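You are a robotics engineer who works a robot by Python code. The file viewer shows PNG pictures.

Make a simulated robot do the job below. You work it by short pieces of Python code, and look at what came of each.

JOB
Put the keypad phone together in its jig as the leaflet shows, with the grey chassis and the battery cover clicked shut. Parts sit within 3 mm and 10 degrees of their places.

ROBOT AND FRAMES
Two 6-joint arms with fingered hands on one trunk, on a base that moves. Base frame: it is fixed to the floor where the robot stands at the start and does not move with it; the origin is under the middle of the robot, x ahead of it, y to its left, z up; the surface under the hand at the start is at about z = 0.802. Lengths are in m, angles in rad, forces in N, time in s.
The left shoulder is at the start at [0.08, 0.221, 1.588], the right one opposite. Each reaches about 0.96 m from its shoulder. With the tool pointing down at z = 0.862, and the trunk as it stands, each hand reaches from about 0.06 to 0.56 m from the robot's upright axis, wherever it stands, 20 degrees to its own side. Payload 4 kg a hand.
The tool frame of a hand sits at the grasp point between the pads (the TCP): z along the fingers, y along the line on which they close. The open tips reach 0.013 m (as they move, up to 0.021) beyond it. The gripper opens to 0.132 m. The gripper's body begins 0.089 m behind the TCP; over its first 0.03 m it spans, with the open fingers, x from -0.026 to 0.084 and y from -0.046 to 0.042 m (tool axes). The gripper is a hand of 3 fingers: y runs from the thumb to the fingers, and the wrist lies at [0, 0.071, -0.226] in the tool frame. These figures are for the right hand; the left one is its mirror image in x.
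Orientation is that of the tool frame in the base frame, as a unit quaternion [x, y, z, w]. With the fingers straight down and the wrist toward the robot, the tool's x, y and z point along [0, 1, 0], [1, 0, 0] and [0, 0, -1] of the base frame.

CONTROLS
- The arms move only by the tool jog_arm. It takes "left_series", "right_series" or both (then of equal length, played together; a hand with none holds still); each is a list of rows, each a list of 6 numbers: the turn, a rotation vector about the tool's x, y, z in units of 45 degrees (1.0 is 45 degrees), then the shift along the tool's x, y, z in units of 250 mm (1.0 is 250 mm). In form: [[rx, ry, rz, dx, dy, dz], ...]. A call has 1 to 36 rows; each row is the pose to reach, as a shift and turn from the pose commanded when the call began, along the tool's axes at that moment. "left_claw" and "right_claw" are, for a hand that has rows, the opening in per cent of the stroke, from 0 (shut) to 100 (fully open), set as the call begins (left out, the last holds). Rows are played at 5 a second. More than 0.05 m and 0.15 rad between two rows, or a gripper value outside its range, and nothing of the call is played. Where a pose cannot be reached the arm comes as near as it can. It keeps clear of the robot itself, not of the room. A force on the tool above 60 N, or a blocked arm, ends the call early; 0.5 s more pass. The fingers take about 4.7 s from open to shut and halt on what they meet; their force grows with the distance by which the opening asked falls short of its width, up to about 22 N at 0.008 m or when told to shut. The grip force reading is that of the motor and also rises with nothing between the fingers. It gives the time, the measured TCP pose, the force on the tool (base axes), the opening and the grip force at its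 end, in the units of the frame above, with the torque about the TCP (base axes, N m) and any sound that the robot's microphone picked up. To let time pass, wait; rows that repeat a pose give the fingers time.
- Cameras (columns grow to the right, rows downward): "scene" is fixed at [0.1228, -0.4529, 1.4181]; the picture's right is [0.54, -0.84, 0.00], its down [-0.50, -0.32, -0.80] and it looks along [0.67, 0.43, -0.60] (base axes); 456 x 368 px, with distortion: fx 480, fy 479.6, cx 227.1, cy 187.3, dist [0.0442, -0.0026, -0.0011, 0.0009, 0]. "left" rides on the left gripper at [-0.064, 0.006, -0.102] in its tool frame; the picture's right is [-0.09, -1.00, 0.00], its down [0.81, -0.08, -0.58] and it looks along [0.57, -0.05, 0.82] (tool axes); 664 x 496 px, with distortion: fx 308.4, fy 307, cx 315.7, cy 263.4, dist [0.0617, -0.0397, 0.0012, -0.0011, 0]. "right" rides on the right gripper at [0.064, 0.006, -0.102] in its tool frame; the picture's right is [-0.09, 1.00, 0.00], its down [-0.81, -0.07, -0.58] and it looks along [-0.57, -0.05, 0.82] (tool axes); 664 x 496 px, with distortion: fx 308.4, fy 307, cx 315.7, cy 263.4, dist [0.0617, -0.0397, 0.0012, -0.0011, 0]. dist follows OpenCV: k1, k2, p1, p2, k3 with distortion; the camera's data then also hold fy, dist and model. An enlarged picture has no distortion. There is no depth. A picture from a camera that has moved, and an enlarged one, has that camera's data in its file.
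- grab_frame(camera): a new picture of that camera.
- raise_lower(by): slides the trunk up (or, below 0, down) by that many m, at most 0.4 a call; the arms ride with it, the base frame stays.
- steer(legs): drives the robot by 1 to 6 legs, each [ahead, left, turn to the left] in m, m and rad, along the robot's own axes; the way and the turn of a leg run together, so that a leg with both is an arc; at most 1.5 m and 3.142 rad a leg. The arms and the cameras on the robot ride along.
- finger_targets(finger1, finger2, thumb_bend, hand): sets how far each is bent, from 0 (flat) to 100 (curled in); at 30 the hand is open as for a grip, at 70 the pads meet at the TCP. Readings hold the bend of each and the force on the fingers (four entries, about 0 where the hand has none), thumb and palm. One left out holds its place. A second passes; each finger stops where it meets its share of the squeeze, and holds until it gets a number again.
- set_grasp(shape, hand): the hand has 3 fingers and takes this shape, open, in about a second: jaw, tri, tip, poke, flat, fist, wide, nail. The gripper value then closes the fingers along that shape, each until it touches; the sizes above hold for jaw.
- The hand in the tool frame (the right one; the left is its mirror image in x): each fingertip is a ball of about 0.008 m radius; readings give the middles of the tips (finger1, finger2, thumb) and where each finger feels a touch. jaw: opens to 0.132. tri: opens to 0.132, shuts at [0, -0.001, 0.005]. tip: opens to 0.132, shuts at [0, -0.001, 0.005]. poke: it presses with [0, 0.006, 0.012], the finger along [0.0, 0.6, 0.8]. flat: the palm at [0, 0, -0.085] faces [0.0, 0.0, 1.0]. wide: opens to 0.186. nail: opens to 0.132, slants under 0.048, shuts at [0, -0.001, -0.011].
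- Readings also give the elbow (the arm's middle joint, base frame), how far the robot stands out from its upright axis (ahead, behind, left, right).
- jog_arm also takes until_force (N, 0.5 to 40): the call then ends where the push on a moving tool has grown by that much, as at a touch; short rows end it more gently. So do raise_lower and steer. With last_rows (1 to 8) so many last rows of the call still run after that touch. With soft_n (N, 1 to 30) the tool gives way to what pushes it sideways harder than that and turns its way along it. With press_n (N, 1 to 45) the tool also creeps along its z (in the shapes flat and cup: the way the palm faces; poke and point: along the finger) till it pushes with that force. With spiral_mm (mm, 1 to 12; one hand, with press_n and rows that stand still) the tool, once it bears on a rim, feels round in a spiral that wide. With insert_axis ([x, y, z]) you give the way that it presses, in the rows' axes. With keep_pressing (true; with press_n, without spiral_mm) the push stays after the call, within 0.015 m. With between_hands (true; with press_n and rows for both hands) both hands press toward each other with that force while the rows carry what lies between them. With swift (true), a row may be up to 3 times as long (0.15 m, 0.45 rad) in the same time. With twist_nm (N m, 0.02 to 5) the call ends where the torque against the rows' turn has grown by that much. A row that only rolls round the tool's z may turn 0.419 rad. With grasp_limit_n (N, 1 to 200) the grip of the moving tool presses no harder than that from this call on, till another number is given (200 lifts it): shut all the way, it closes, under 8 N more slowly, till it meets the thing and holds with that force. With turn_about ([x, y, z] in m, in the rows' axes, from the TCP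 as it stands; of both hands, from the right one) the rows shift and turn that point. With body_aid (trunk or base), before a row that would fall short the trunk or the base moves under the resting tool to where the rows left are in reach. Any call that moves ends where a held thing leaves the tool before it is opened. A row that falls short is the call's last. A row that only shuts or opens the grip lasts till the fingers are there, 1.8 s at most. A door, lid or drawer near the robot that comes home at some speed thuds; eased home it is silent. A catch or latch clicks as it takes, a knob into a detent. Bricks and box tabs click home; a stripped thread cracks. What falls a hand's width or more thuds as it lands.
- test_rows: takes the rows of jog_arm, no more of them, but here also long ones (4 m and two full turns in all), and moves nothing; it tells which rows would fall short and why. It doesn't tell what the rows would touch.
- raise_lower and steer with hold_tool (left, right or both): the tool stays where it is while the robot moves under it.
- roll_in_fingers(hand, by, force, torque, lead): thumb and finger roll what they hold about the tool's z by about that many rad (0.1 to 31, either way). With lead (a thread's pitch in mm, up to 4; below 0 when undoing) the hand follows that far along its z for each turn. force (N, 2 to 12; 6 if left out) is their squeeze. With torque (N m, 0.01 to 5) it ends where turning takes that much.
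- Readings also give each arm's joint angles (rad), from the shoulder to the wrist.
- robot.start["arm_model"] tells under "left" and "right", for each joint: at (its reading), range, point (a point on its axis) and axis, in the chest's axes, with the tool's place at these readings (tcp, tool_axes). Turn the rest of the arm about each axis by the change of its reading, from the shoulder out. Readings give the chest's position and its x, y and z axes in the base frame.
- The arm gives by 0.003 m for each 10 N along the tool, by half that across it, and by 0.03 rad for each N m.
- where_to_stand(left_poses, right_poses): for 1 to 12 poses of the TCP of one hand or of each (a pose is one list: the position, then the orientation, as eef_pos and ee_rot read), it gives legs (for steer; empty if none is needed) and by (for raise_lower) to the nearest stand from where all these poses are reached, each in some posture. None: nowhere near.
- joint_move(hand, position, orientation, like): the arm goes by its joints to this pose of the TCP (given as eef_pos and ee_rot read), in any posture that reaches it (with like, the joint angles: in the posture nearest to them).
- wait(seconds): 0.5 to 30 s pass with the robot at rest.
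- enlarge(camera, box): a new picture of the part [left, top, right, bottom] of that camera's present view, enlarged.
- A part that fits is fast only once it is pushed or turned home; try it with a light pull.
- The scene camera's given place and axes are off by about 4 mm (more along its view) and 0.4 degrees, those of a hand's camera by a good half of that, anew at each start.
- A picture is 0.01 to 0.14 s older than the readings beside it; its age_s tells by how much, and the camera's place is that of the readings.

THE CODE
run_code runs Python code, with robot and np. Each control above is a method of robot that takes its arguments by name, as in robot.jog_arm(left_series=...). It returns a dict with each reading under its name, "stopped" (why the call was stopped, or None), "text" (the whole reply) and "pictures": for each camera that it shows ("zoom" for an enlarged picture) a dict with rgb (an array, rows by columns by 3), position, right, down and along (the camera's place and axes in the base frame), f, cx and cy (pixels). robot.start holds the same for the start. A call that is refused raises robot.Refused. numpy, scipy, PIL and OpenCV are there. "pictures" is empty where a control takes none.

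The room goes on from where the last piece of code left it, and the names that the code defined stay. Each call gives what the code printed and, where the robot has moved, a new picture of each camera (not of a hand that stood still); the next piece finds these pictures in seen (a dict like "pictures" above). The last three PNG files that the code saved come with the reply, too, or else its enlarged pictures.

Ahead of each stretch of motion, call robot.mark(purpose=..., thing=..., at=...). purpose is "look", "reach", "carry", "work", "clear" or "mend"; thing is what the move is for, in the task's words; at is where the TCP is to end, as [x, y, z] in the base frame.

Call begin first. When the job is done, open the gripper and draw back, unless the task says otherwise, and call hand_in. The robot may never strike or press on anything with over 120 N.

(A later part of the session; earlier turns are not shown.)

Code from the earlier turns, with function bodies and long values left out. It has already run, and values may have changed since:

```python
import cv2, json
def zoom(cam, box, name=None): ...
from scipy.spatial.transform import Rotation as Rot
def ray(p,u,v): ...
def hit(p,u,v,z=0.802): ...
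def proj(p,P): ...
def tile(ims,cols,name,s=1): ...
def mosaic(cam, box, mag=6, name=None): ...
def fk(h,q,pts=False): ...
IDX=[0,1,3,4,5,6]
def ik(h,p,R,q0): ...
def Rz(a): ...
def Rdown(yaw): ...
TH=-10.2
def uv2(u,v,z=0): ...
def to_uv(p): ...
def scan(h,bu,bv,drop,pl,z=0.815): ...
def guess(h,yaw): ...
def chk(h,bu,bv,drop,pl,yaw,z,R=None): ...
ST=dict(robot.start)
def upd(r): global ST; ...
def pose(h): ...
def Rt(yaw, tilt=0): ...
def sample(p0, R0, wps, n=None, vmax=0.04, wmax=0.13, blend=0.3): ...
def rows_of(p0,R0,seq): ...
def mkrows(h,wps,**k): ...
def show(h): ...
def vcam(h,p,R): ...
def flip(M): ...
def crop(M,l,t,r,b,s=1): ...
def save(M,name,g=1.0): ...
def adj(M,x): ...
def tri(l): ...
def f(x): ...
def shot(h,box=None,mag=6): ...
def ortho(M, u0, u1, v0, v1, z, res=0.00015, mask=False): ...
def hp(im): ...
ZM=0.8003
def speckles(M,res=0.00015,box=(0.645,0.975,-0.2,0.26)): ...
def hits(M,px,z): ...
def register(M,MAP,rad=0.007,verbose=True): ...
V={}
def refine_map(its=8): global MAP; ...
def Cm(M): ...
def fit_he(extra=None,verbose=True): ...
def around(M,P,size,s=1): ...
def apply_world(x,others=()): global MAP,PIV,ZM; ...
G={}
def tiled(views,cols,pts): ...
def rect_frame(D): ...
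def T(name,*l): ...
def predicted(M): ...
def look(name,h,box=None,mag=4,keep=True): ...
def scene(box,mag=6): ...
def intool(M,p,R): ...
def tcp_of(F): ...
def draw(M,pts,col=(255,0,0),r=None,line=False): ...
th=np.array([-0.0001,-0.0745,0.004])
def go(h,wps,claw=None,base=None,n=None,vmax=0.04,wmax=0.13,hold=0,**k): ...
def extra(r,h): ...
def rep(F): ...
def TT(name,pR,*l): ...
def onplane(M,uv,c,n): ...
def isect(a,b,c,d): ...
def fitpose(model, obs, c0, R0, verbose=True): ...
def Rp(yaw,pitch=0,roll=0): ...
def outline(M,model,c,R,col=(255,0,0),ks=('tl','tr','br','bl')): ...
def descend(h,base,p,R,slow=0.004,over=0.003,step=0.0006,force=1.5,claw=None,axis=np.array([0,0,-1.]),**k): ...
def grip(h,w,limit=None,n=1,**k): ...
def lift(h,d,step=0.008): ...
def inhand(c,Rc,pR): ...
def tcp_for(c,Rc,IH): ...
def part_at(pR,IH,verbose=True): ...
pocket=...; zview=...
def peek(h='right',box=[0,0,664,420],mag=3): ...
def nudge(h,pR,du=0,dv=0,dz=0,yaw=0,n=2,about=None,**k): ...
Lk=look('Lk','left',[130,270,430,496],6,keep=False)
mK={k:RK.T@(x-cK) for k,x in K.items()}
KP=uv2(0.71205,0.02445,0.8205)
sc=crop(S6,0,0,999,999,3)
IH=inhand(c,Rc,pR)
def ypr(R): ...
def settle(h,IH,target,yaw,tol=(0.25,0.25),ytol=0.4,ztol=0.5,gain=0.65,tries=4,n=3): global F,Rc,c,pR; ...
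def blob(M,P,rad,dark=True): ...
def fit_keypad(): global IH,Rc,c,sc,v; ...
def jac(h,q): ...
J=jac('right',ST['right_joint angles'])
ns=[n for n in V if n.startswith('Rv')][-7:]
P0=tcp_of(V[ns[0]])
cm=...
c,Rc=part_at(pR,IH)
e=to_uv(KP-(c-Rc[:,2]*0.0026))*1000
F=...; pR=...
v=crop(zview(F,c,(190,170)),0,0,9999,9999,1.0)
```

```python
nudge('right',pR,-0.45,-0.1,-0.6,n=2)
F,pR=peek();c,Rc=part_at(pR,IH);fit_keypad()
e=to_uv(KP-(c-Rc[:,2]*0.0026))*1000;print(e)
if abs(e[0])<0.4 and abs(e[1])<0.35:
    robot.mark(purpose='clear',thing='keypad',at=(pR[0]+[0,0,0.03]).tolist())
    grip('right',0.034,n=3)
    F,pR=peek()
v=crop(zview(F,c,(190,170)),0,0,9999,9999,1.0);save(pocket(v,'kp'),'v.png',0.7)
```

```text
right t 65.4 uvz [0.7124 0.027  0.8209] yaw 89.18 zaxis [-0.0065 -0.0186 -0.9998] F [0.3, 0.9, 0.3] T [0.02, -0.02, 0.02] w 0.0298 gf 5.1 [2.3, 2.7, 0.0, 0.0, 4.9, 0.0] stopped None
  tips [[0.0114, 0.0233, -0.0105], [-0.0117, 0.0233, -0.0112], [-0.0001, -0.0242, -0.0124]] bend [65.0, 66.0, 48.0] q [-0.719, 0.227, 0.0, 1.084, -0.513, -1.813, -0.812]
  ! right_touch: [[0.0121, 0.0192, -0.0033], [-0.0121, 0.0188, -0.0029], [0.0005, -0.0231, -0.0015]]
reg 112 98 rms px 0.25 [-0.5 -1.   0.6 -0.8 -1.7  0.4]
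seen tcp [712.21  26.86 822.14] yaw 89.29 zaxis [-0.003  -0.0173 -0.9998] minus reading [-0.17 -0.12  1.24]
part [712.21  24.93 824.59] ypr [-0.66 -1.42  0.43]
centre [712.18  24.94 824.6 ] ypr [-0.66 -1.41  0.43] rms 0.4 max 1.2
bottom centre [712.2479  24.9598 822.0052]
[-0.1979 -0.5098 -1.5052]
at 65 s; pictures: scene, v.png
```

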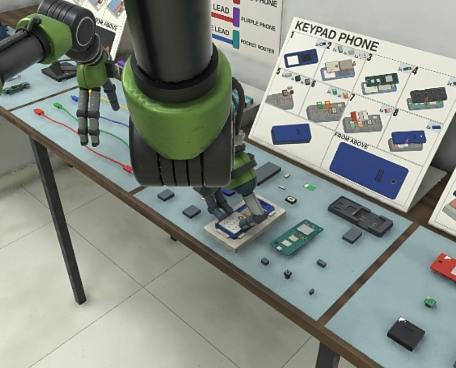

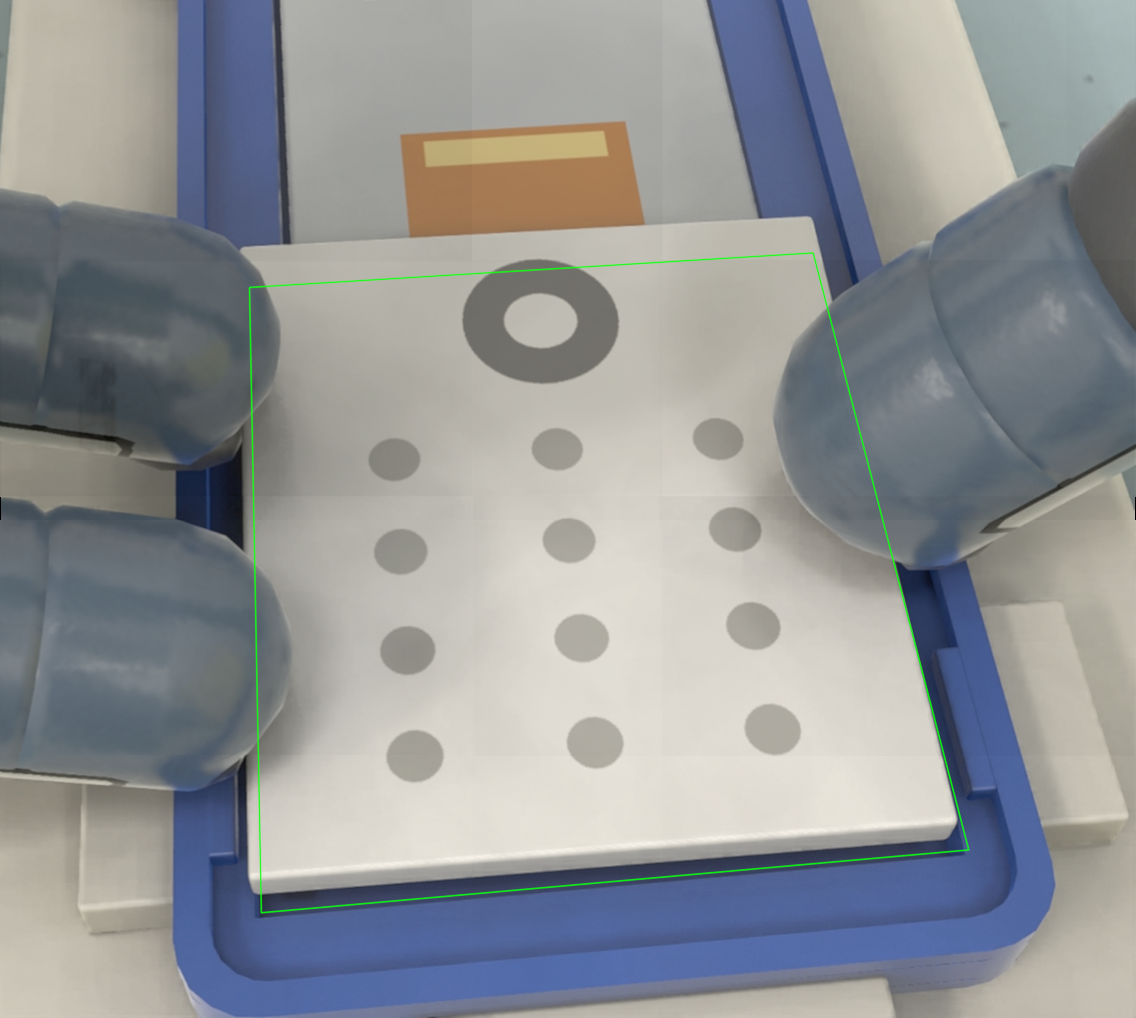

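```python
nudge('right',pR,-0.33,-0.30,-0.15,n=2)
F,pR=peek();c,Rc=part_at(pR,IH);fit_keypad()
e=to_uv(KP-(c-Rc[:,2]*0.0026))*1000;print(e)
if abs(e[0])<0.42 and abs(e[1])<0.38:
    robot.mark(purpose='clear',thing='keypad',at=(pR[0]+[0,0,0.03]).tolist())
    grip('right',0.034,n=3)
    F,pR=peek()
v=crop(zview(F,c,(190,170)),0,0,9999,9999,1.0);save(pocket(v,'kp'),'v.png',0.7)
```

```text
right t 65.8 uvz [0.7123 0.0273 0.8209] yaw 89.18 zaxis [-0.0065 -0.0186 -0.9998] F [-0.8, -0.4, -0.1] T [0.0, 0.0, 0.0] w 0.0298 gf 5.5 [2.3, 2.7, 0.1, 0.0, 4.9, 0.0] stopped None
  tips [[0.0114, 0.0233, -0.0105], [-0.0117, 0.0233, -0.0112], [-0.0001, -0.0242, -0.0124]] bend [65.0, 66.0, 48.0] q [-0.719, 0.227, 0.0, 1.084, -0.513, -1.813, -0.812]
  ! right_touch: [[0.0125, 0.019, -0.0032], [-0.0113, 0.0199, -0.0032], [0.0002, -0.0225, -0.0028]]
reg 109 95 rms px 0.22 [-0.6 -0.9  0.5 -0.7 -1.7  0.5]
seen tcp [712.07  27.18 822.03] yaw 89.30 zaxis [-0.003  -0.017  -0.9999] minus reading [-0.26 -0.1   1.13]
part [712.04  25.26 824.49] ypr [-0.65 -1.41  0.45]
centre [712.06  25.25 824.48] ypr [-0.64 -1.4   0.47] rms 0.3 max 1.0
bottom centre [712.1234  25.2738 821.8847]
[-0.0734 -0.8238 -1.3847]
at 66 s; pictures: scene, v.png
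```

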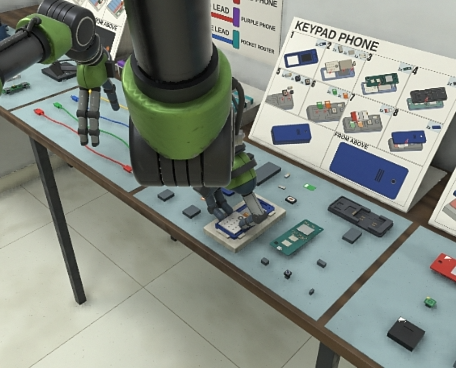

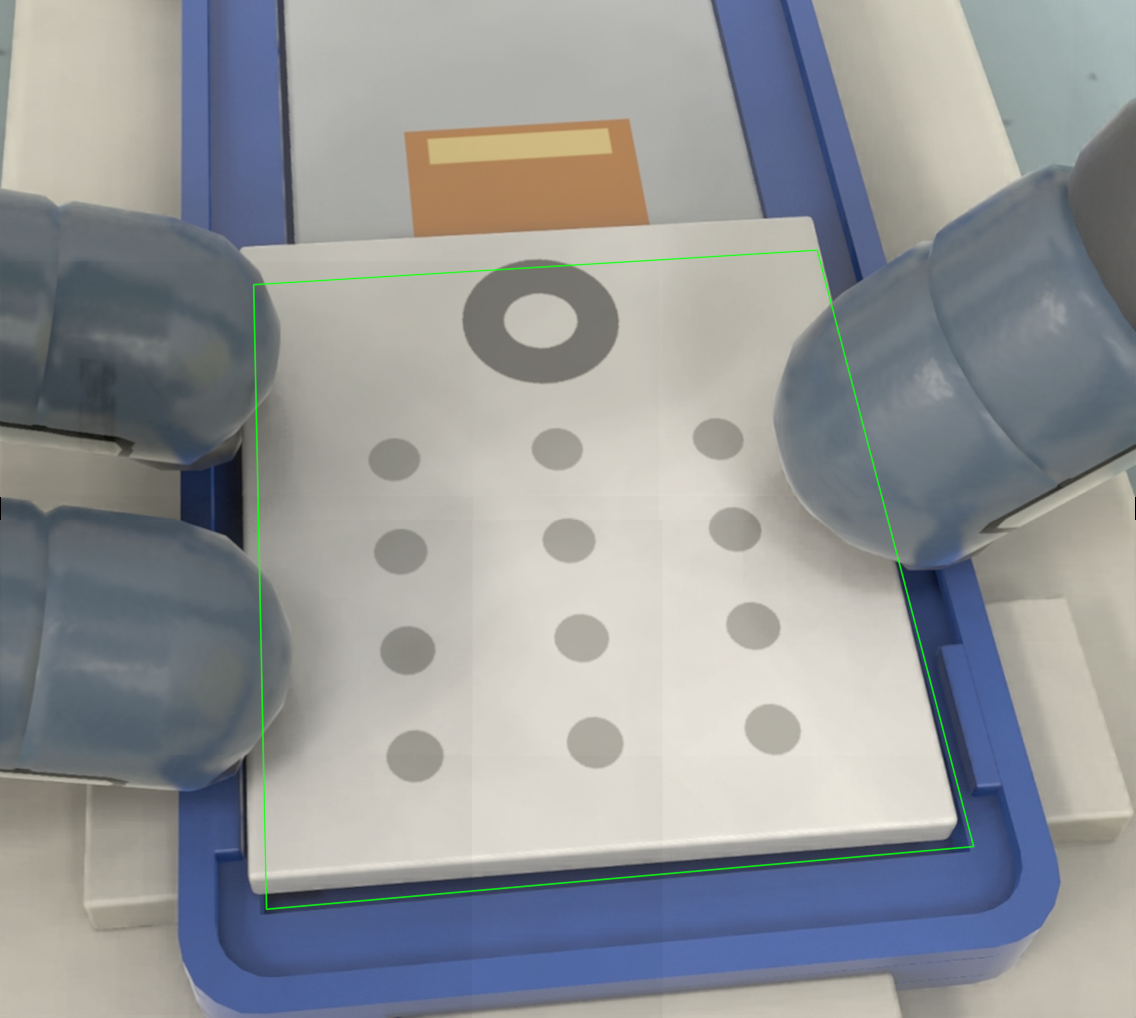

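```python
nudge('right',pR,0.2,-0.45,0,n=2)
for i in range(6):
    F,pR=peek();c,Rc=part_at(pR,IH,False)
    e=to_uv(KP-(c-Rc[:,2]*0.0026))*1000;print(ST['clock'],'ERR',e.round(2),ST['right_joint angles'])
    if abs(e[0])<0.36 and abs(e[1])<0.3:
        robot.mark(purpose='clear',thing='keypad',at=(pR[0]+[0,0,0.03]).tolist())
        grip('right',0.034,n=3)
        F,pR=peek();break
    if i<5: upd(robot.wait(seconds=0.5))
v=crop(zview(F,c,(190,170)),0,0,9999,9999,1.0);save(pocket(v,'kp'),'v.png',0.7)
```

```text
right t 66.5 uvz [0.7133 0.0276 0.8199] yaw 89.18 zaxis [-0.0065 -0.0186 -0.9998] F [-0.3, 0.9, -0.2] T [0.0, 0.01, -0.01] w 0.0298 gf 4.7 [2.6, 2.3, 0.0, 0.1, 5.0, 0.1] stopped None
  tips [[0.0114, 0.0233, -0.0105], [-0.0117, 0.0233, -0.0112], [-0.0001, -0.0242, -0.0124]] bend [65.0, 66.0, 48.0] q [-0.719, 0.223, 0.0, 1.086, -0.513, -1.812, -0.812]
  ! right_touch: [[0.0106, 0.0189, -0.0038], [-0.0123, 0.0194, -0.0032], [0.0011, -0.0233, -0.0023]]
reg 114 96 rms px 0.23 [-0.5 -0.9  0.3 -0.2 -0.4  1.3]
seen tcp [711.55  26.49 821.54] yaw 89.30 zaxis [-0.0028 -0.0168 -0.9999] minus reading [-1.73 -1.15  1.64]
66.5 ERR [ 0.44 -0.14 -0.89] [-0.719, 0.223, 0.0, 1.086, -0.513, -1.812, -0.812]
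reg 113 97 rms px 0.23 [-0.5 -1.   0.3 -0.2 -0.4  1.2]
seen tcp [711.45  26.42 821.46] yaw 89.29 zaxis [-0.003  -0.017  -0.9999] minus reading [-1.65 -1.09  1.66]
67.0 ERR [ 0.55 -0.07 -0.81] [-0.719, 0.223, 0.0, 1.086, -0.513, -1.812, -0.812]
reg 115 98 rms px 0.22 [-0.6 -1.   0.4 -0.2 -0.4  1.3]
seen tcp [711.46  26.43 821.46] yaw 89.29 zaxis [-0.003  -0.017  -0.9999] minus reading [-1.73 -1.1   1.66]
67.5 ERR [ 0.53 -0.08 -0.82] [-0.719, 0.223, 0.0, 1.086, -0.513, -1.812, -0.812]
reg 114 100 rms px 0.22 [-0.6 -1.   0.4 -0.2 -0.4  1.3]
seen tcp [711.47  26.45 821.47] yaw 89.30 zaxis [-0.003  -0.017  -0.9999] minus reading [-1.72 -1.09  1.67]
68.0 ERR [ 0.52 -0.09 -0.83] [-0.719, 0.223, 0.0, 1.086, -0.513, -1.812, -0.812]
reg 120 99 rms px 0.23 [-0.6 -1.   0.4 -0.1 -0.4  1.3]
seen tcp [711.48  26.45 821.48] yaw 89.30 zaxis [-0.003  -0.0169 -0.9999] minus reading [-1.7  -1.18  1.68]
68.5 ERR [ 0.52 -0.09 -0.83] [-0.719, 0.223, 0.0, 1.086, -0.513, -1.812, -0.812]
reg 112 97 rms px 0.22 [-0.6 -1.   0.4 -0.2 -0.4  1.3]
seen tcp [711.48  26.44 821.47] yaw 89.30 zaxis [-0.003  -0.017  -0.9999] minus reading [-1.72 -1.09  1.67]
69.1 ERR [ 0.52 -0.09 -0.83] [-0.719, 0.223, 0.0, 1.086, -0.513, -1.812, -0.812]
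at 69 s; pictures: scene, v.png
```

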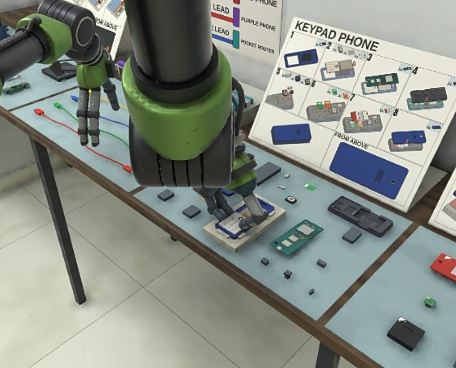

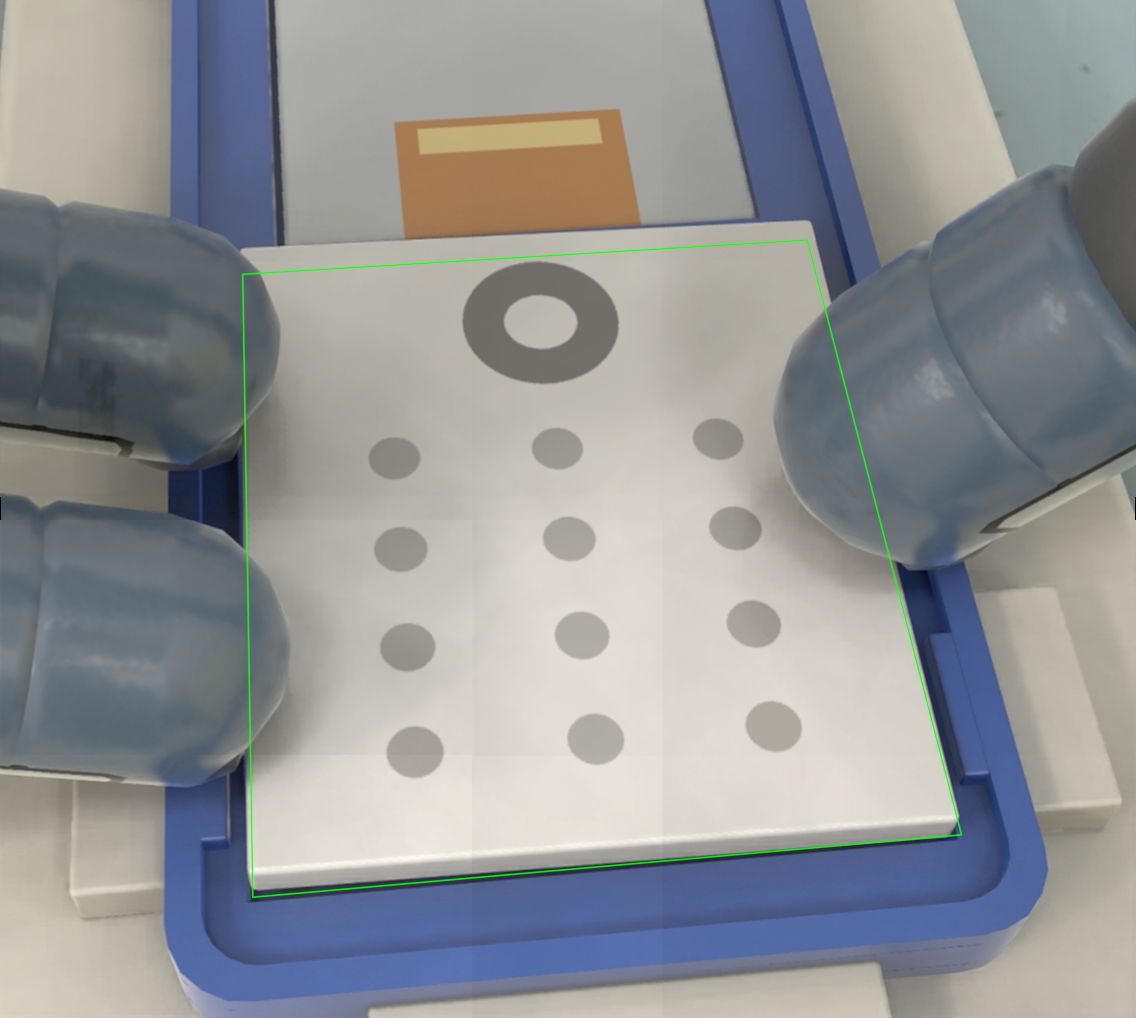

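```python
for px in ((250,902),(960,837)): print('pocket',to_uv(hit(v,*px,0.8205))*1000)
fit_keypad()
for k in('bl','br','tl','tr'): print(k,to_uv(c+Rc@(mK[k]-[0,0,0.0025]))*1000,'pocket(old)',to_uv(G['kp_'+k])*1000)
save(sc,'s.png',0.7)
```

```text
pocket [687.6922  45.9968 820.5   ]
pocket [687.6126   3.2603 820.5   ]
centre [711.49  24.51 824.04] ypr [-0.64 -0.36  0.86] rms 0.3 max 1.0
bottom centre [711.51    24.547  821.4416]
bl [687.9453  45.7535 821.6055] pocket(old) [688.0612  45.8649 820.3613]
br [687.4532   3.881  820.9779] pocket(old) [687.7425   3.1838 820.5843]
tl [735.5395  45.1985 821.9049] pocket(old) [736.5629  45.3797 820.5984]
tr [735.102    3.3549 821.278 ] pocket(old) [736.4257   2.9541 820.3221]
at 69 s; pictures: s.png
```

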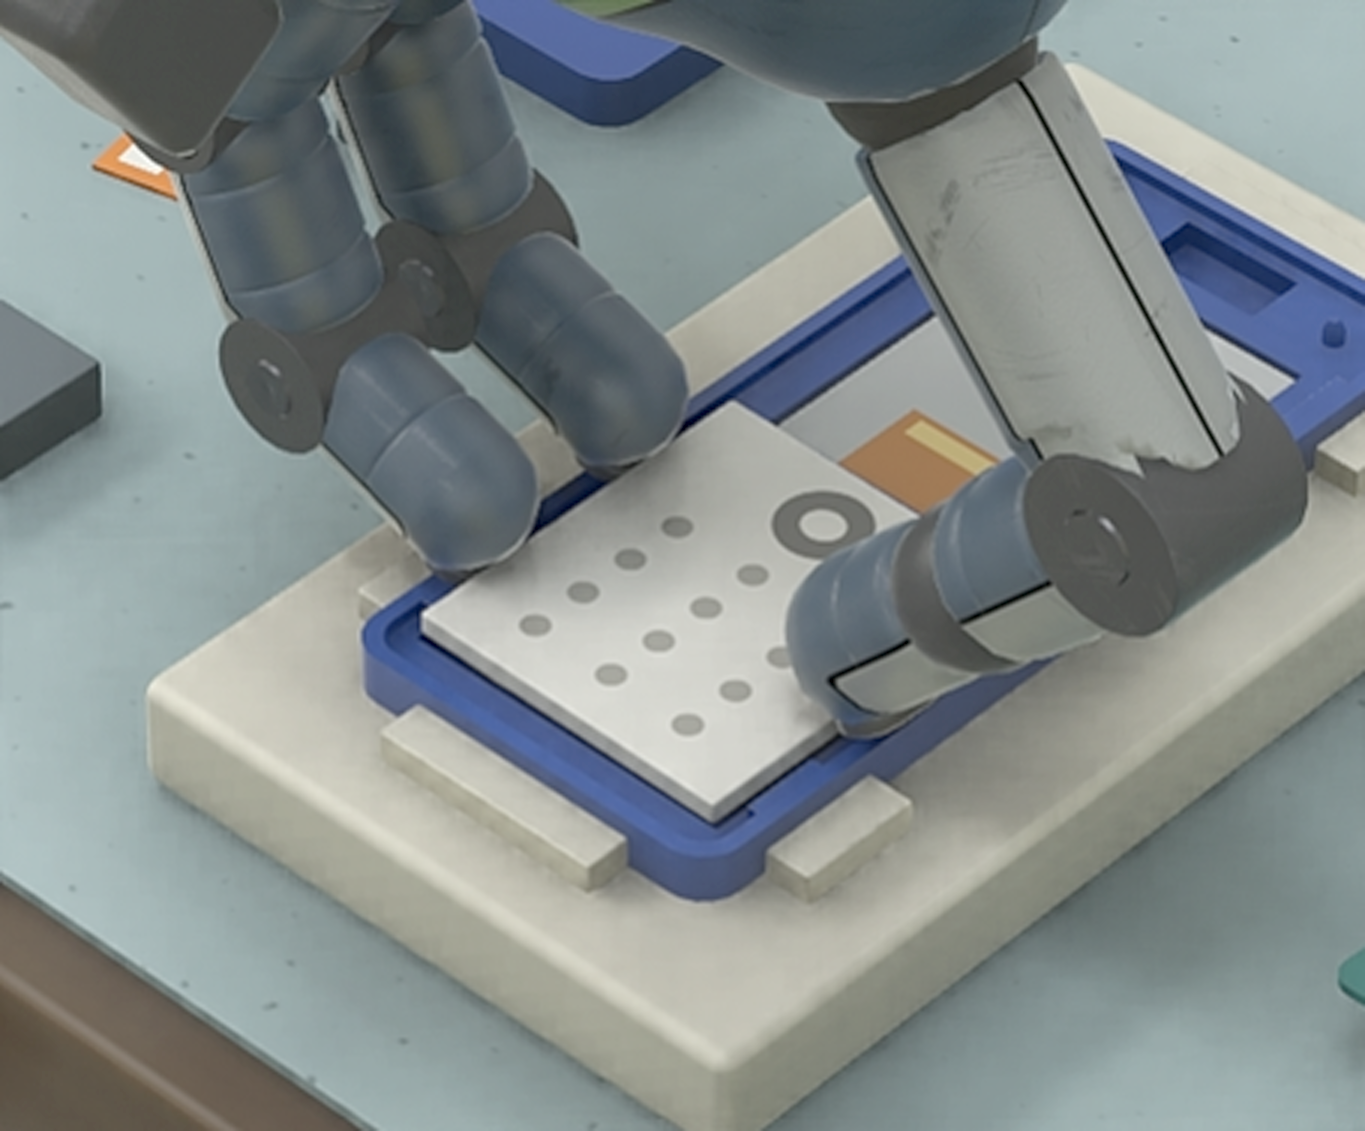

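```python
def margins(model,th,centre,yaw,L,W):
    Q=np.array([Rp(yaw).T@(c+Rc@(model[k]-[0,0,th])-centre) for k in('tl','tr','bl','br')])*1000
    m=np.array([L/2-Q[:,0].max(),L/2+Q[:,0].min(),W/2-Q[:,1].max(),W/2+Q[:,1].min()]);print('margins far,near,left,right',m.round(2),'heights',Q[:,2].round(1));return m
nudge('right',pR,0.3,0.0,0,yaw=0.22,about=c,n=3)
F,pR=peek();c,Rc=part_at(pR,IH,False);fit_keypad()
m=margins(mK,0.0025,uv2(0.71195,0.02445,0.8205),-0.35,48.6,42.7)
if m.min()>-0.03:
    robot.mark(purpose='clear',thing='keypad',at=(pR[0]+[0,0,0.03]).tolist())
    grip('right',0.034,n=3)
    F,pR=peek()
v=crop(zview(F,c,(190,170)),0,0,9999,9999,1.0);save(pocket(v,'kp'),'v.png',0.7)
```

```text
right t 70.0 uvz [0.7133 0.0275 0.8203] yaw 89.53 zaxis [-0.0066 -0.0166 -0.9998] F [-0.4, -0.5, 0.0] T [-0.03, 0.0, -0.01] w 0.03 gf 5.0 [2.4, 2.3, 0.1, 0.0, 4.8, 0.0] stopped None
  tips [[0.0114, 0.0233, -0.0105], [-0.0117, 0.0233, -0.0112], [-0.0001, -0.0242, -0.0124]] bend [66.0, 66.0, 48.0] q [-0.719, 0.223, 0.0, 1.087, -0.517, -1.81, -0.819]
  ! right_touch: [[0.0118, 0.02, -0.0032], [-0.0125, 0.0196, -0.0024], [0.001, -0.0234, -0.0021]]
reg 121 99 rms px 0.23 [-0.8 -1.  -0.1 -1.   0.5  0.6]
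seen tcp [711.6   26.44 821.84] yaw 89.68 zaxis [-0.004  -0.0173 -0.9998] minus reading [-1.7  -1.11  1.54]
centre [711.6   24.5  824.44] ypr [-0.25 -0.26  0.87] rms 0.3 max 1.0
bottom centre [711.615   24.5394 821.8403]
margins far,near,left,right [0.77 0.13 0.3  0.46] heights [1.8 1.1 1.5 0.9]
right t 70.7 uvz [0.7134 0.0275 0.8197] yaw 89.65 zaxis [-0.0046 -0.0165 -0.9999] F [0.0, -0.3, 0.0] T [-0.01, 0.01, 0.03] w 0.0337 gf 0.1 [0.0, 0.0, 0.0, 0.1, 0.0, 0.0] stopped None
  tips [[0.0121, 0.025, -0.0102], [-0.0121, 0.0249, -0.0106], [-0.0004, -0.0254, -0.012]] bend [64.0, 64.0, 48.0] q [-0.719, 0.223, 0.0, 1.084, -0.517, -1.808, -0.819]
  ! left_mean force: [-0.1, 0.16, -0.04]
  ! right_mean force: [-0.17, -0.24, -0.48]
reg 114 101 rms px 0.23 [ 0.9 -0.3 -0.7 -1.5  0.7  2.7]
seen tcp [711.67  26.38 821.32] yaw 89.80 zaxis [-0.0039 -0.0178 -0.9998] minus reading [-1.74 -1.09  1.62]
at 71 s; pictures: scene, right, v.png
```

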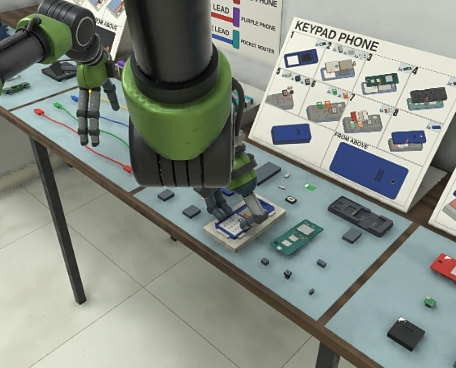

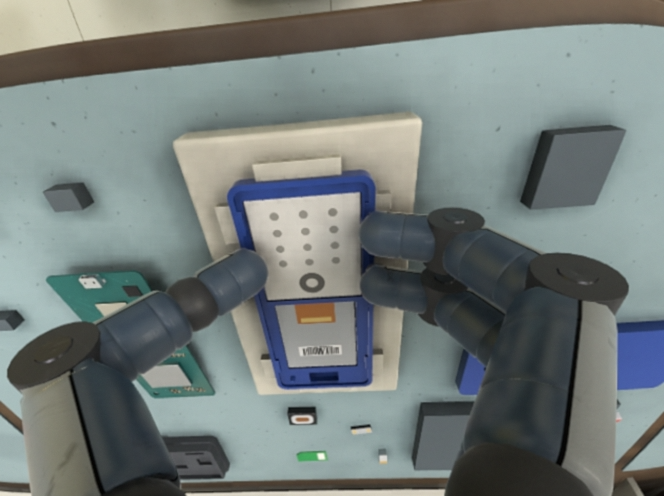

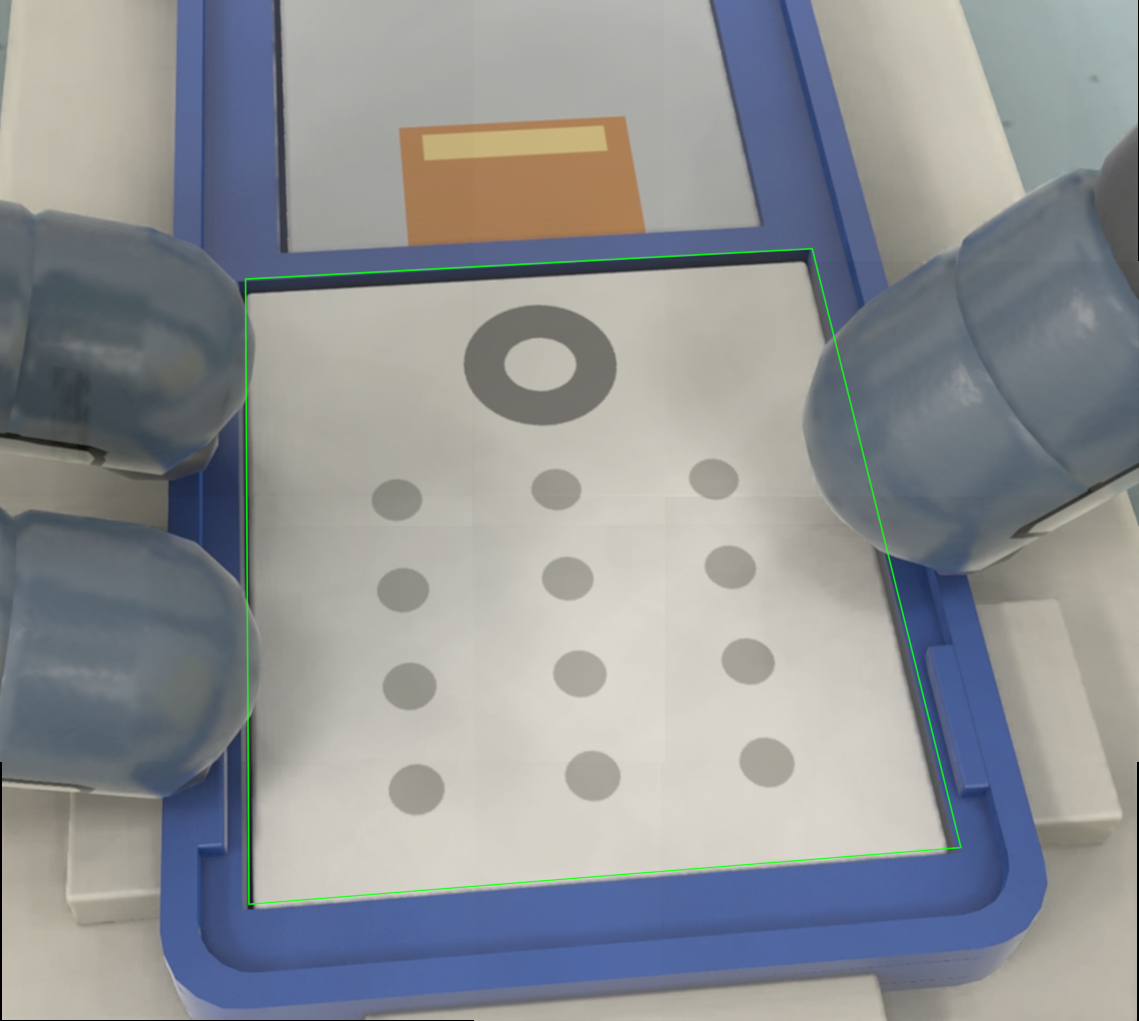

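```python
p,R=pR;Pn=p+R@np.array([0,0.022,-0.004])
Sx=scene([195,190,271,252]);Zx=zview(F,Pn,(100,110))
Lx=shot('left',[110,340,260,460]);
for k in('position','right','down','along'):Lx[k]=Lk[k]
nv=[around(Sx,Pn,(130,110),6.5),around(Zx,Pn,(560,474),1.5),around(Lx,Pn,(260,220),3.25),around(Sx,p+R@np.array([0,-0.024,-0.004]),(130,110),6.5)]
tile([(255*(d['rgb']/255.)**0.55).astype(np.uint8) for d in nv],2,'n.png')
Pe=uv2(0.8825,0.045,0.804);Ze=zview(F,uv2(0.89,0.035,0.804),(110,80))
ev=[around(V['R2'],Pe,(130,100),6),around(V['S1'],Pe,(78,60),10),around(Lk,Pe,(78,60),10),around(Ze,Pe,(195,150),4)]
tile([(255*(d['rgb']/255.)**0.8).astype(np.uint8) for d in ev],2,'e.png')
```

```text
at 71 s; pictures: n.png, e.png
```

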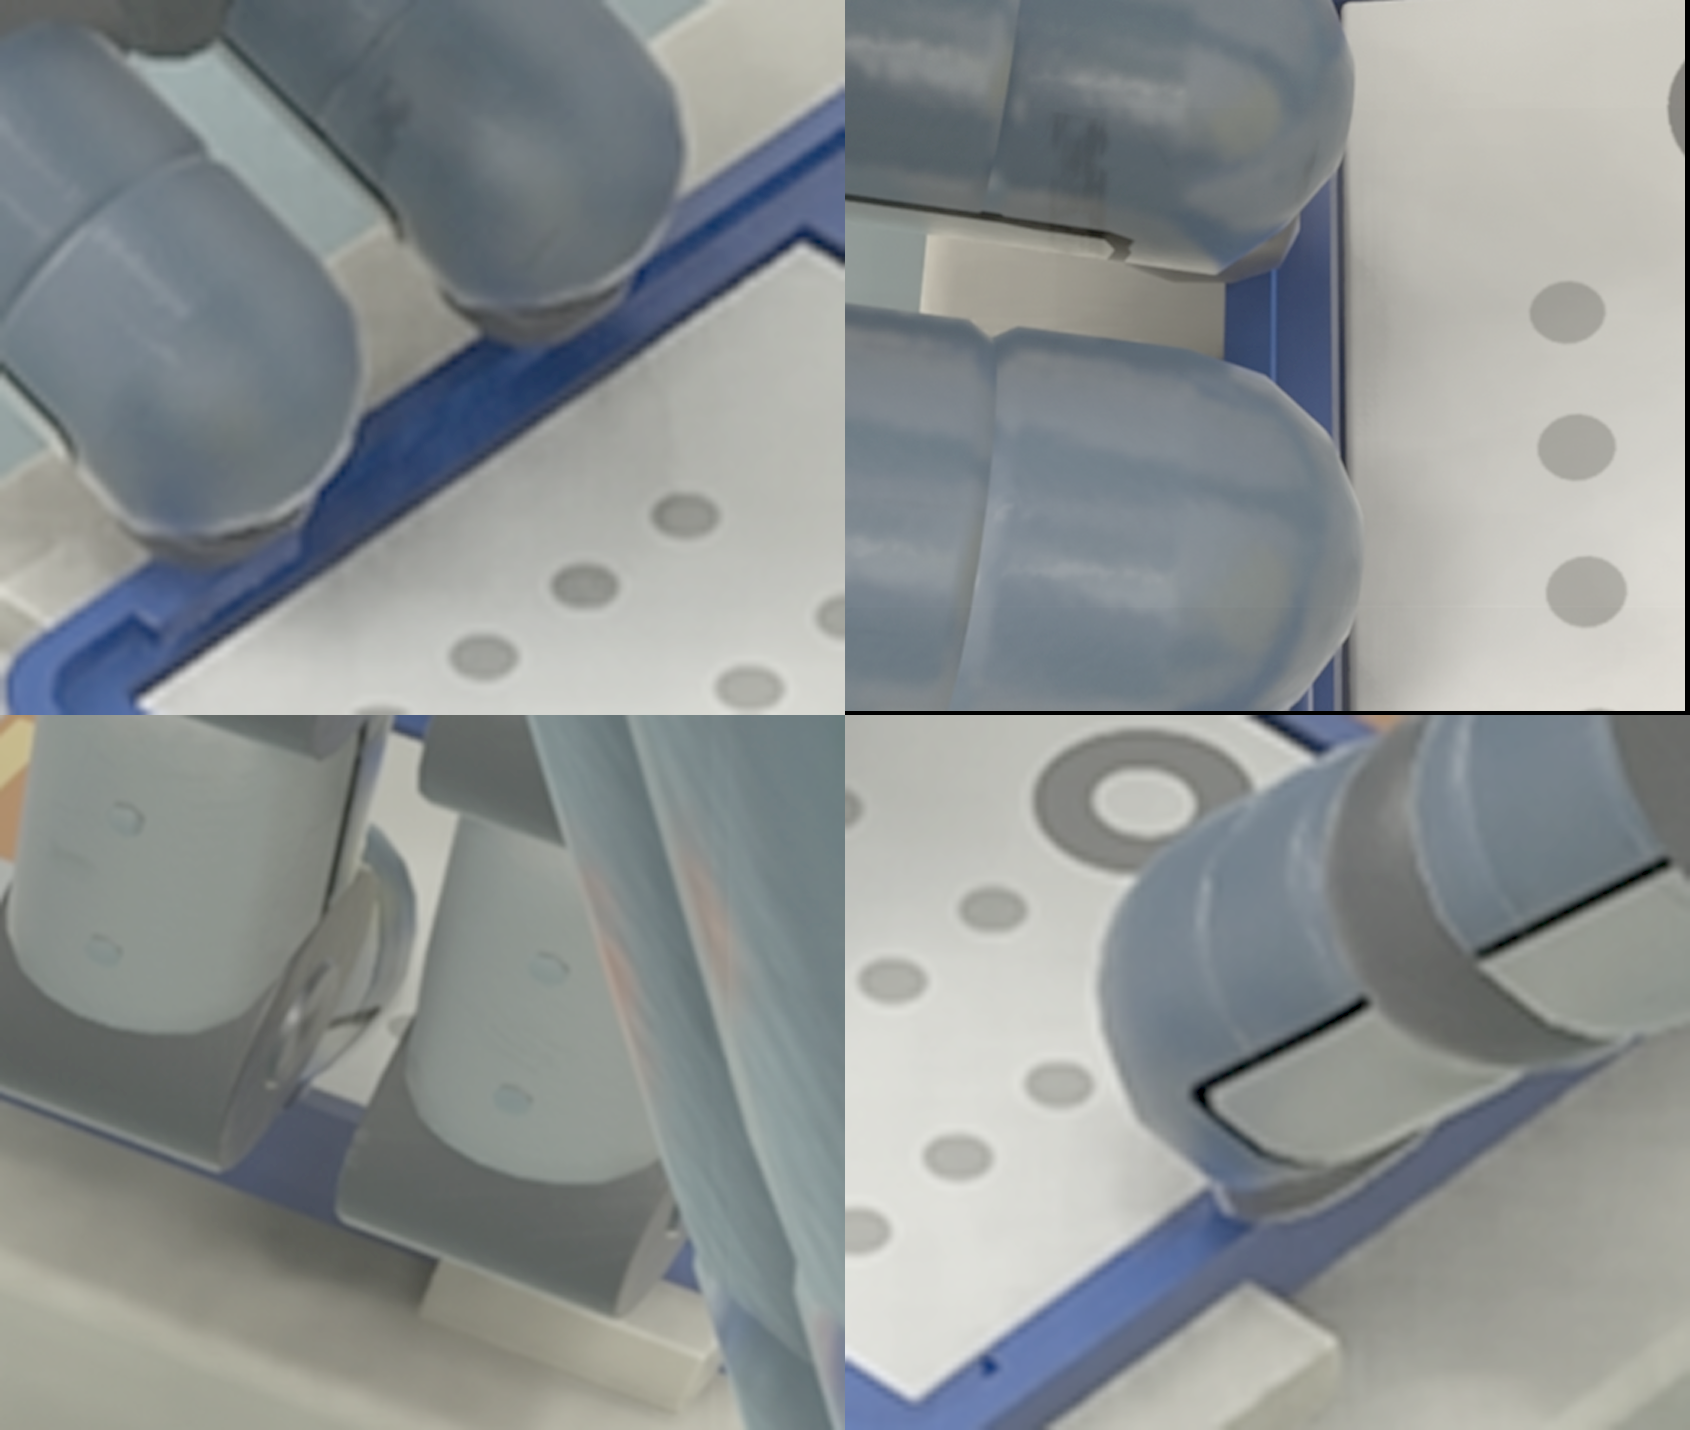

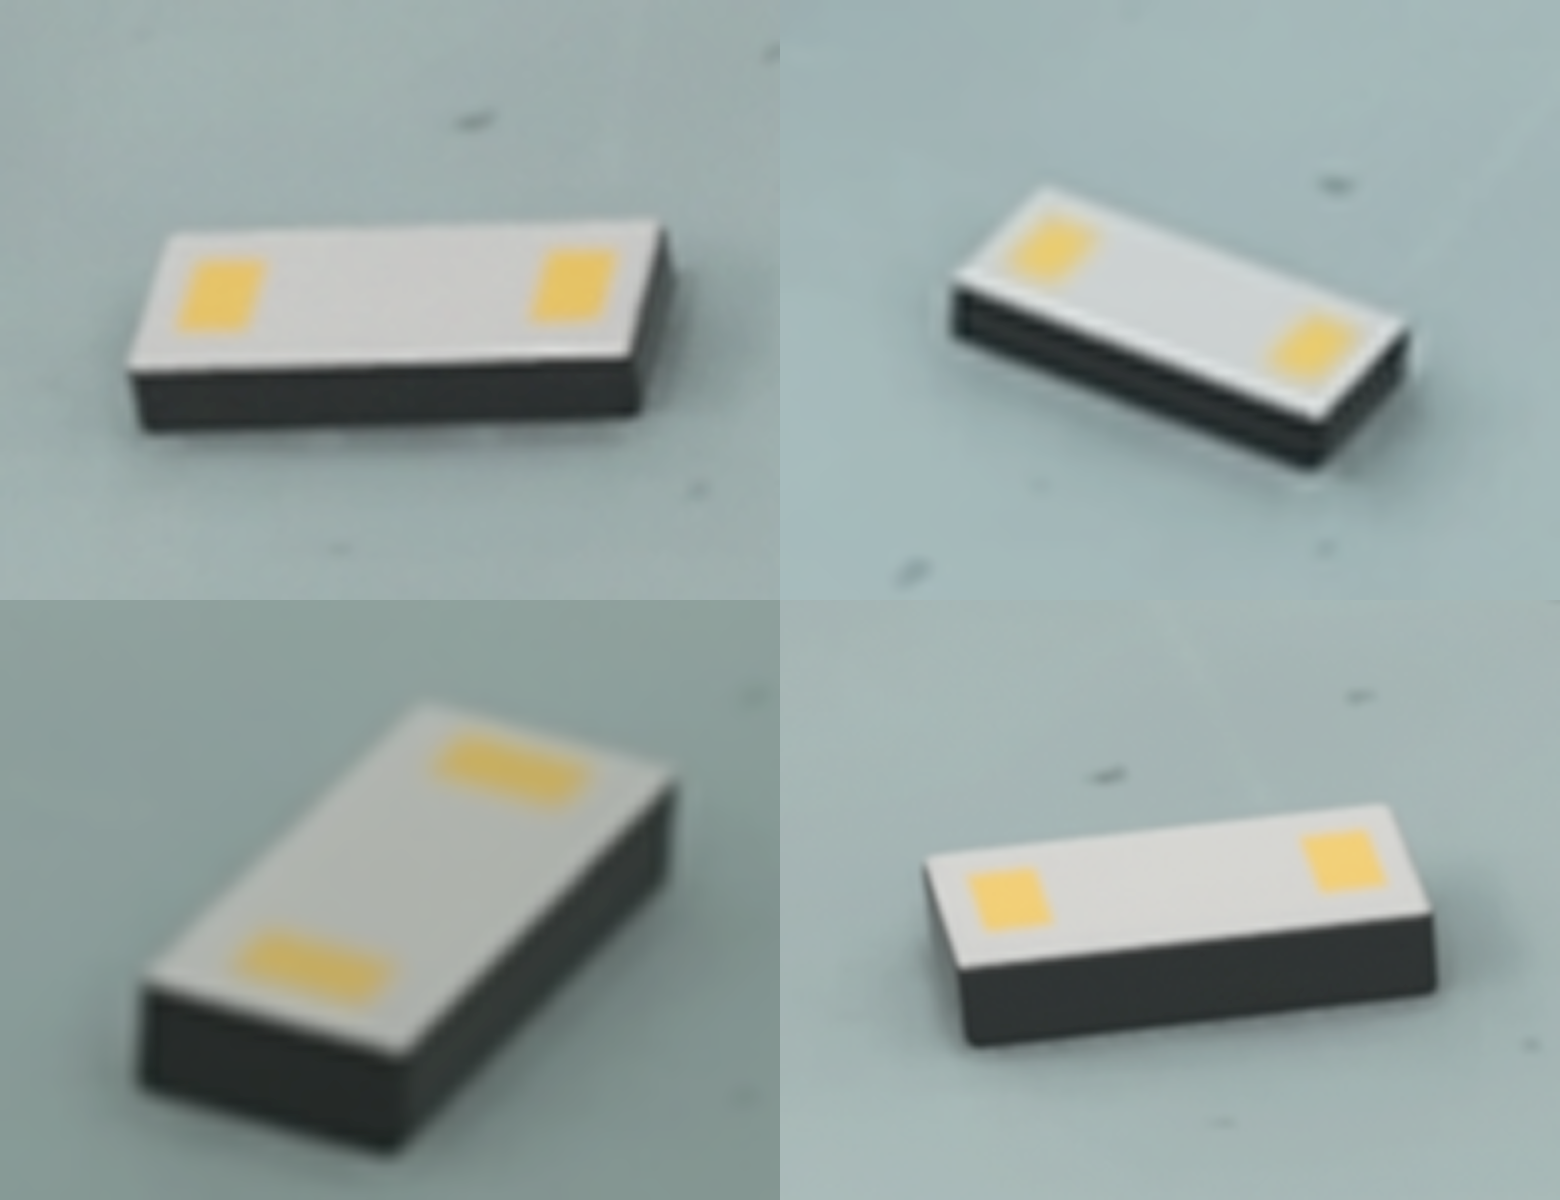

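```python
E={}
for n,l in {'tl':[(170,232),(1045,183),(141,977),(922,856)],'tr':[(662,218),(1411,322),(422,700),(1387,803)],'bl':[(128,371),(952,278),(405,1059),(961,967)],'br':[(631,357),(1322,422),(681,773),(1432,912)],'pL':[(222,296),(1053,250),(314,968),(1011,900)],'pR':[(573,286),(1315,347),(514,770),(1345,861)]}.items(): E[n]=T(n,*tiled(ev,2,l))
cE,RE,mE=rect_frame(E)
for n,l in {'f2 nail front a':[(560,338),(1283,262)],'f2 nail front b':[(612,305),(1300,225)],'f2 nail corner':[(520,349),(1228,283)],'f2 nail side':[(470,325),(1165,277)]}.items(): TT(n,pR,*tiled(nv,2,l))
St=intool(nv[0],*pR);ez=np.array([0,0,1.])
for z in(-0.0012,):
  for px in [(445,295),(480,335),(520,349),(560,338),(612,305),(632,275),(130,535),(165,562),(200,571),(240,563),(295,530),(312,497)]: print(px,(onplane(St,px,ez*z,ez)*1000).round(1))
St=intool(nv[3],*pR)
for px in [(1212,1185),(1228,1213),(1262,1222),(1310,1215)]: print('th',(onplane(St,(px[0]-845,px[1]-715),ez*-0.0005,ez)*1000).round(1))
# thumb nail outline from the first scene picture (thumb open, nail plane y = const)
a=around(intool(V['S0'],*tcp_of(V['R0'])),th+[0,0,-0.008],(200,200),4);ey=np.array([0,1.,0])
for px in [(195,615),(203,657),(235,680),(320,720),(360,724),(388,690),(392,630),(360,615),(240,567),(205,575)]: print('thumbnail',((onplane(a,px,th+ey*-0.0089,ey)-th)*1000).round(1))
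```

```text
tl [884.43  52.62 804.75] res [1.0, 1.3, 2.6, 1.6] 
tr [886.86  38.06 804.75] res [1.2, 1.9, 2.1, 2.6] 
bl [877.71  51.47 804.65] res [1.3, 2.4, 7.6, 2.7] 
br [880.2   36.86 804.61] res [1.2, 2.2, 1.2, 4.5] 
pL [881.43  49.88 804.81] res [0.6, 0.7, 1.6, 1.1] 
pR [883.15  39.53 804.84] res [1.6, 2.3, 2.4, 1.0] 
centre [882.3008  44.7508 804.6905] L,W 6.79 14.79 ypr [ 9.77 -1.02  0.09]
f2 nail front a tool [-8.35 21.7  -0.33] [13.1, 14.2]
f2 nail front b tool [-10.6   20.81  -0.99] [25.0, 26.9]
f2 nail corner tool [-8.73 24.55  1.94] [7.8, 8.4]
f2 nail side tool [-8.56 27.41  1.53] [0.2, 0.2]
(445, 295) [-7.  27.6 -1.2]
(480, 335) [-5.9 24.2 -1.2]
(520, 349) [-6.5 22.  -1.2]
(560, 338) [-8.4 21.2 -1.2]
(612, 305) [-12.   21.   -1.2]
(632, 275) [-14.4  21.9  -1.2]
(130, 535) [16.8 26.2 -1.2]
(165, 562) [17.1 23.6 -1.2]
(200, 571) [16.4 21.8 -1.2]
(240, 563) [14.7 20.8 -1.2]
(295, 530) [11.1 20.6 -1.2]
(312, 497) [ 8.7 21.7 -1.2]
th [  4.8 -24.3  -0.5]
th [  5.8 -26.2  -0.5]
th [  5.2 -27.8  -0.5]
th [  3.3 -29.2  -0.5]
thumbnail [ 6.4 -8.9  3.4]
thumbnail [ 5.7 -8.9  6.2]
thumbnail [ 3.8 -8.9  6.8]
thumbnail [-1.1 -8.9  7. ]
thumbnail [-3.3 -8.9  6. ]
thumbnail [-4.5 -8.9  2.7]
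thumbnail [-4.3 -8.9 -1.6]
thumbnail [-2.4 -8.9 -1.7]
thumbnail [ 4.3 -8.9 -1.3]
thumbnail [ 6.1 -8.9  0.3]
at 71 s; pictures: none, as the robot has not moved
```

```python
RE=Rp(9.7);cE[2]=0.80475;mE={k:RE.T@(x-cE) for k,x in E.items()}
def Rx(a): return Rot.from_euler('x',a,degrees=True).as_matrix()
Rg=Rt(9.7+90+13)@Rx(2.5)
print('finger side z',(Rg@[0,0.01,0])[2])
gp=np.array([-0.00555,-0.0015,0.0])
pg=np.r_[cE[:2],ZM]-Rg@gp;print(to_uv(pg))
p,R=pR
wps=[(p+[0,0,0.02],R,0.012),(pg+[0,0,0.036]+uv2(-0.02,0),Rg),(pg+[0,0,0.012],Rg,0.012)]
print(robot.test_rows(right_series=rows_of(p,R,sample(p,R,wps+[(pg-[0,0,0.003],Rg)],vmax=0.03)))['text'])
def Rch(): return np.array(ST['chest axes']).T
def reach(h,p,R,dz=0,yawguess=100):
    q,e=ik(h,Rch().T@(p-np.array(ST['chest position'])-[0,0,dz]),Rch().T@R,guess(h,yawguess));return q[IDX].round(2),round(e*1000,1)
EP=uv2(0.7927,0.02395,0.8205)
for dz in(0,-0.03,-0.05,-0.07):
    print(dz,'ear',reach('right',pg,Rg,dz),'place+15',reach('right',EP+[0,0,.015],Rt(102.6)@Rx(2.5),dz),'jig B +25',reach('right',uv2(0.742,0.024,0.85),Rt(89.6),dz))
```

```text
finger side z -0.0004361938736533599
[0.8766 0.044  0.8019]
right hand would fall short: row 9, 10, 11, 12 (row 9: the arm is stretched; short by 0.006 m and 0.0 rad; the last pose is in reach with the trunk moved by -0.15 m; with body_aid the robot looks for a place from which the rows are in reach)
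right fingertips at the last pose, as now bent (base frame): [[0.854, -0.089, 0.809], [0.878, -0.084, 0.81], [0.877, -0.137, 0.813]]
0 ear (array([-0.57,  0.73,  0.21, -0.78, -1.19, -0.98]), np.float64(26.5)) place+15 (array([-0.63,  0.39,  0.88, -0.66, -1.62, -1.06]), np.float64(0.0)) jig B +25 (array([-0.66,  0.26,  1.13, -0.54, -1.84, -0.91]), np.float64(0.0))
-0.03 ear (array([-0.57,  0.76,  0.21, -0.77, -1.25, -1.01]), np.float64(9.7)) place+15 (array([-0.63,  0.35,  1.04, -0.67, -1.71, -1.13]), np.float64(0.0)) jig B +25 (array([-0.66,  0.24,  1.25, -0.56, -1.92, -0.96]), np.float64(0.0))
-0.05 ear (array([-0.58,  0.73,  0.32, -0.75, -1.32, -1.08]), np.float64(0.0)) place+15 (array([-0.63,  0.33,  1.12, -0.67, -1.77, -1.17]), np.float64(0.0)) jig B +25 (array([-0.66,  0.23,  1.32, -0.57, -1.97, -1.  ]), np.float64(0.0))
-0.07 ear (array([-0.58,  0.62,  0.6 , -0.73, -1.45, -1.19]), np.float64(0.0)) place+15 (array([-0.63,  0.32,  1.2 , -0.68, -1.82, -1.21]), np.float64(0.0)) jig B +25 (array([-0.66,  0.22,  1.39, -0.58, -2.01, -1.03]), np.float64(4.8))
at 71 s; pictures: scene
```

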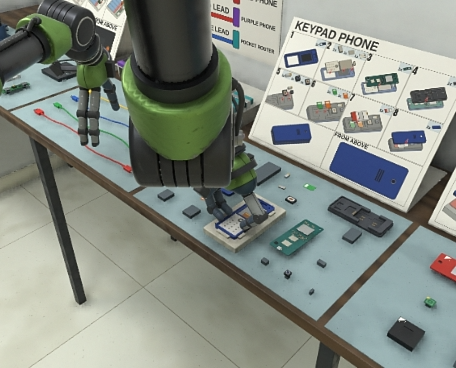

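```python
robot.mark(purpose='reach',thing='earpiece',at=pg.tolist())
go('right',[(p+[0,0,0.02],R,0.012),(pg+[0,0,0.073],Rg)],base=pR,vmax=0.025,claw=0.0095)
r=upd(robot.raise_lower(by=-0.06));show('right');show('left');print(ST['chest position'])
F,pR=peek()
def gpos(): print('grip point',(to_uv(pR[0]+pR[1]@gp)*1000).round(2))
gpos()
v=crop(zview(F,cE+[0,0,0.01],(150,150)),0,0,9999,9999,1.4);save(outline(v,mE,cE,RE),'v.png',0.7)
def sview(P,size=(76,62),s=3):
    q=proj(dict(V['S1'],f=480,cx=227.1,cy=187.3),P)[0]
    return crop(scene([q[0]-size[0]/2,q[1]-size[1]/2,q[0]+size[0]/2,q[1]+size[1]/2]),0,0,9999,9999,s)
sc=sview(cE+[0,0,0.01]);save(outline(sc,mE,cE,RE),'s.png',0.7)
```

```text
right t 73.4 uvz [0.8754 0.0443 0.8753] yaw 112.60 zaxis [ 0.0159 -0.0328 -0.9993] F [-0.5, -0.7, -0.1] T [-0.02, 0.02, 0.01] w 0.01 gf 0.0 [0.1, 0.0, 0.1, 0.0, 0.1, 0.0] stopped None
  tips [[0.0122, 0.0129, -0.0106], [-0.0117, 0.0129, -0.0109], [0.0003, -0.0136, -0.0115]] bend [72.0, 72.0, 54.0] q [-0.579, 0.583, 0.0, 0.689, -0.723, -1.482, -1.216]
right t 74.9 uvz [0.877  0.0438 0.817 ] yaw 112.60 zaxis [ 0.0178 -0.0323 -0.9993] F [0.0, 0.7, 0.2] T [-0.01, -0.01, 0.0] w 0.01 gf 0.1 [0.1, 0.0, 0.0, 0.0, 0.1, 0.0] stopped None
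left t 74.9 uvz [0.6761 0.3701 0.8641] yaw -146.39 zaxis [ 0.0026  0.0011 -1.    ] F [-0.5, -0.1, 0.1] T [0.0, -0.01, -0.04] w 0.1317 gf 0.0 [0.0, 0.0, 0.0, 0.0, 0.0, 0.0] stopped None
[0.3035, -0.0307, 1.4686]
reg 115 98 rms px 0.27 [-0.8 -0.9  0.1 -0.4 -1.2  2.9]
seen tcp [875.5   43.97 816.36] yaw 112.67 zaxis [ 0.0192 -0.0349 -0.9992] minus reading [-1.51  0.18 -0.64]
grip point [881.2   44.73 816.44]
at 75 s; pictures: scene, right, left, v.png, s.png
```

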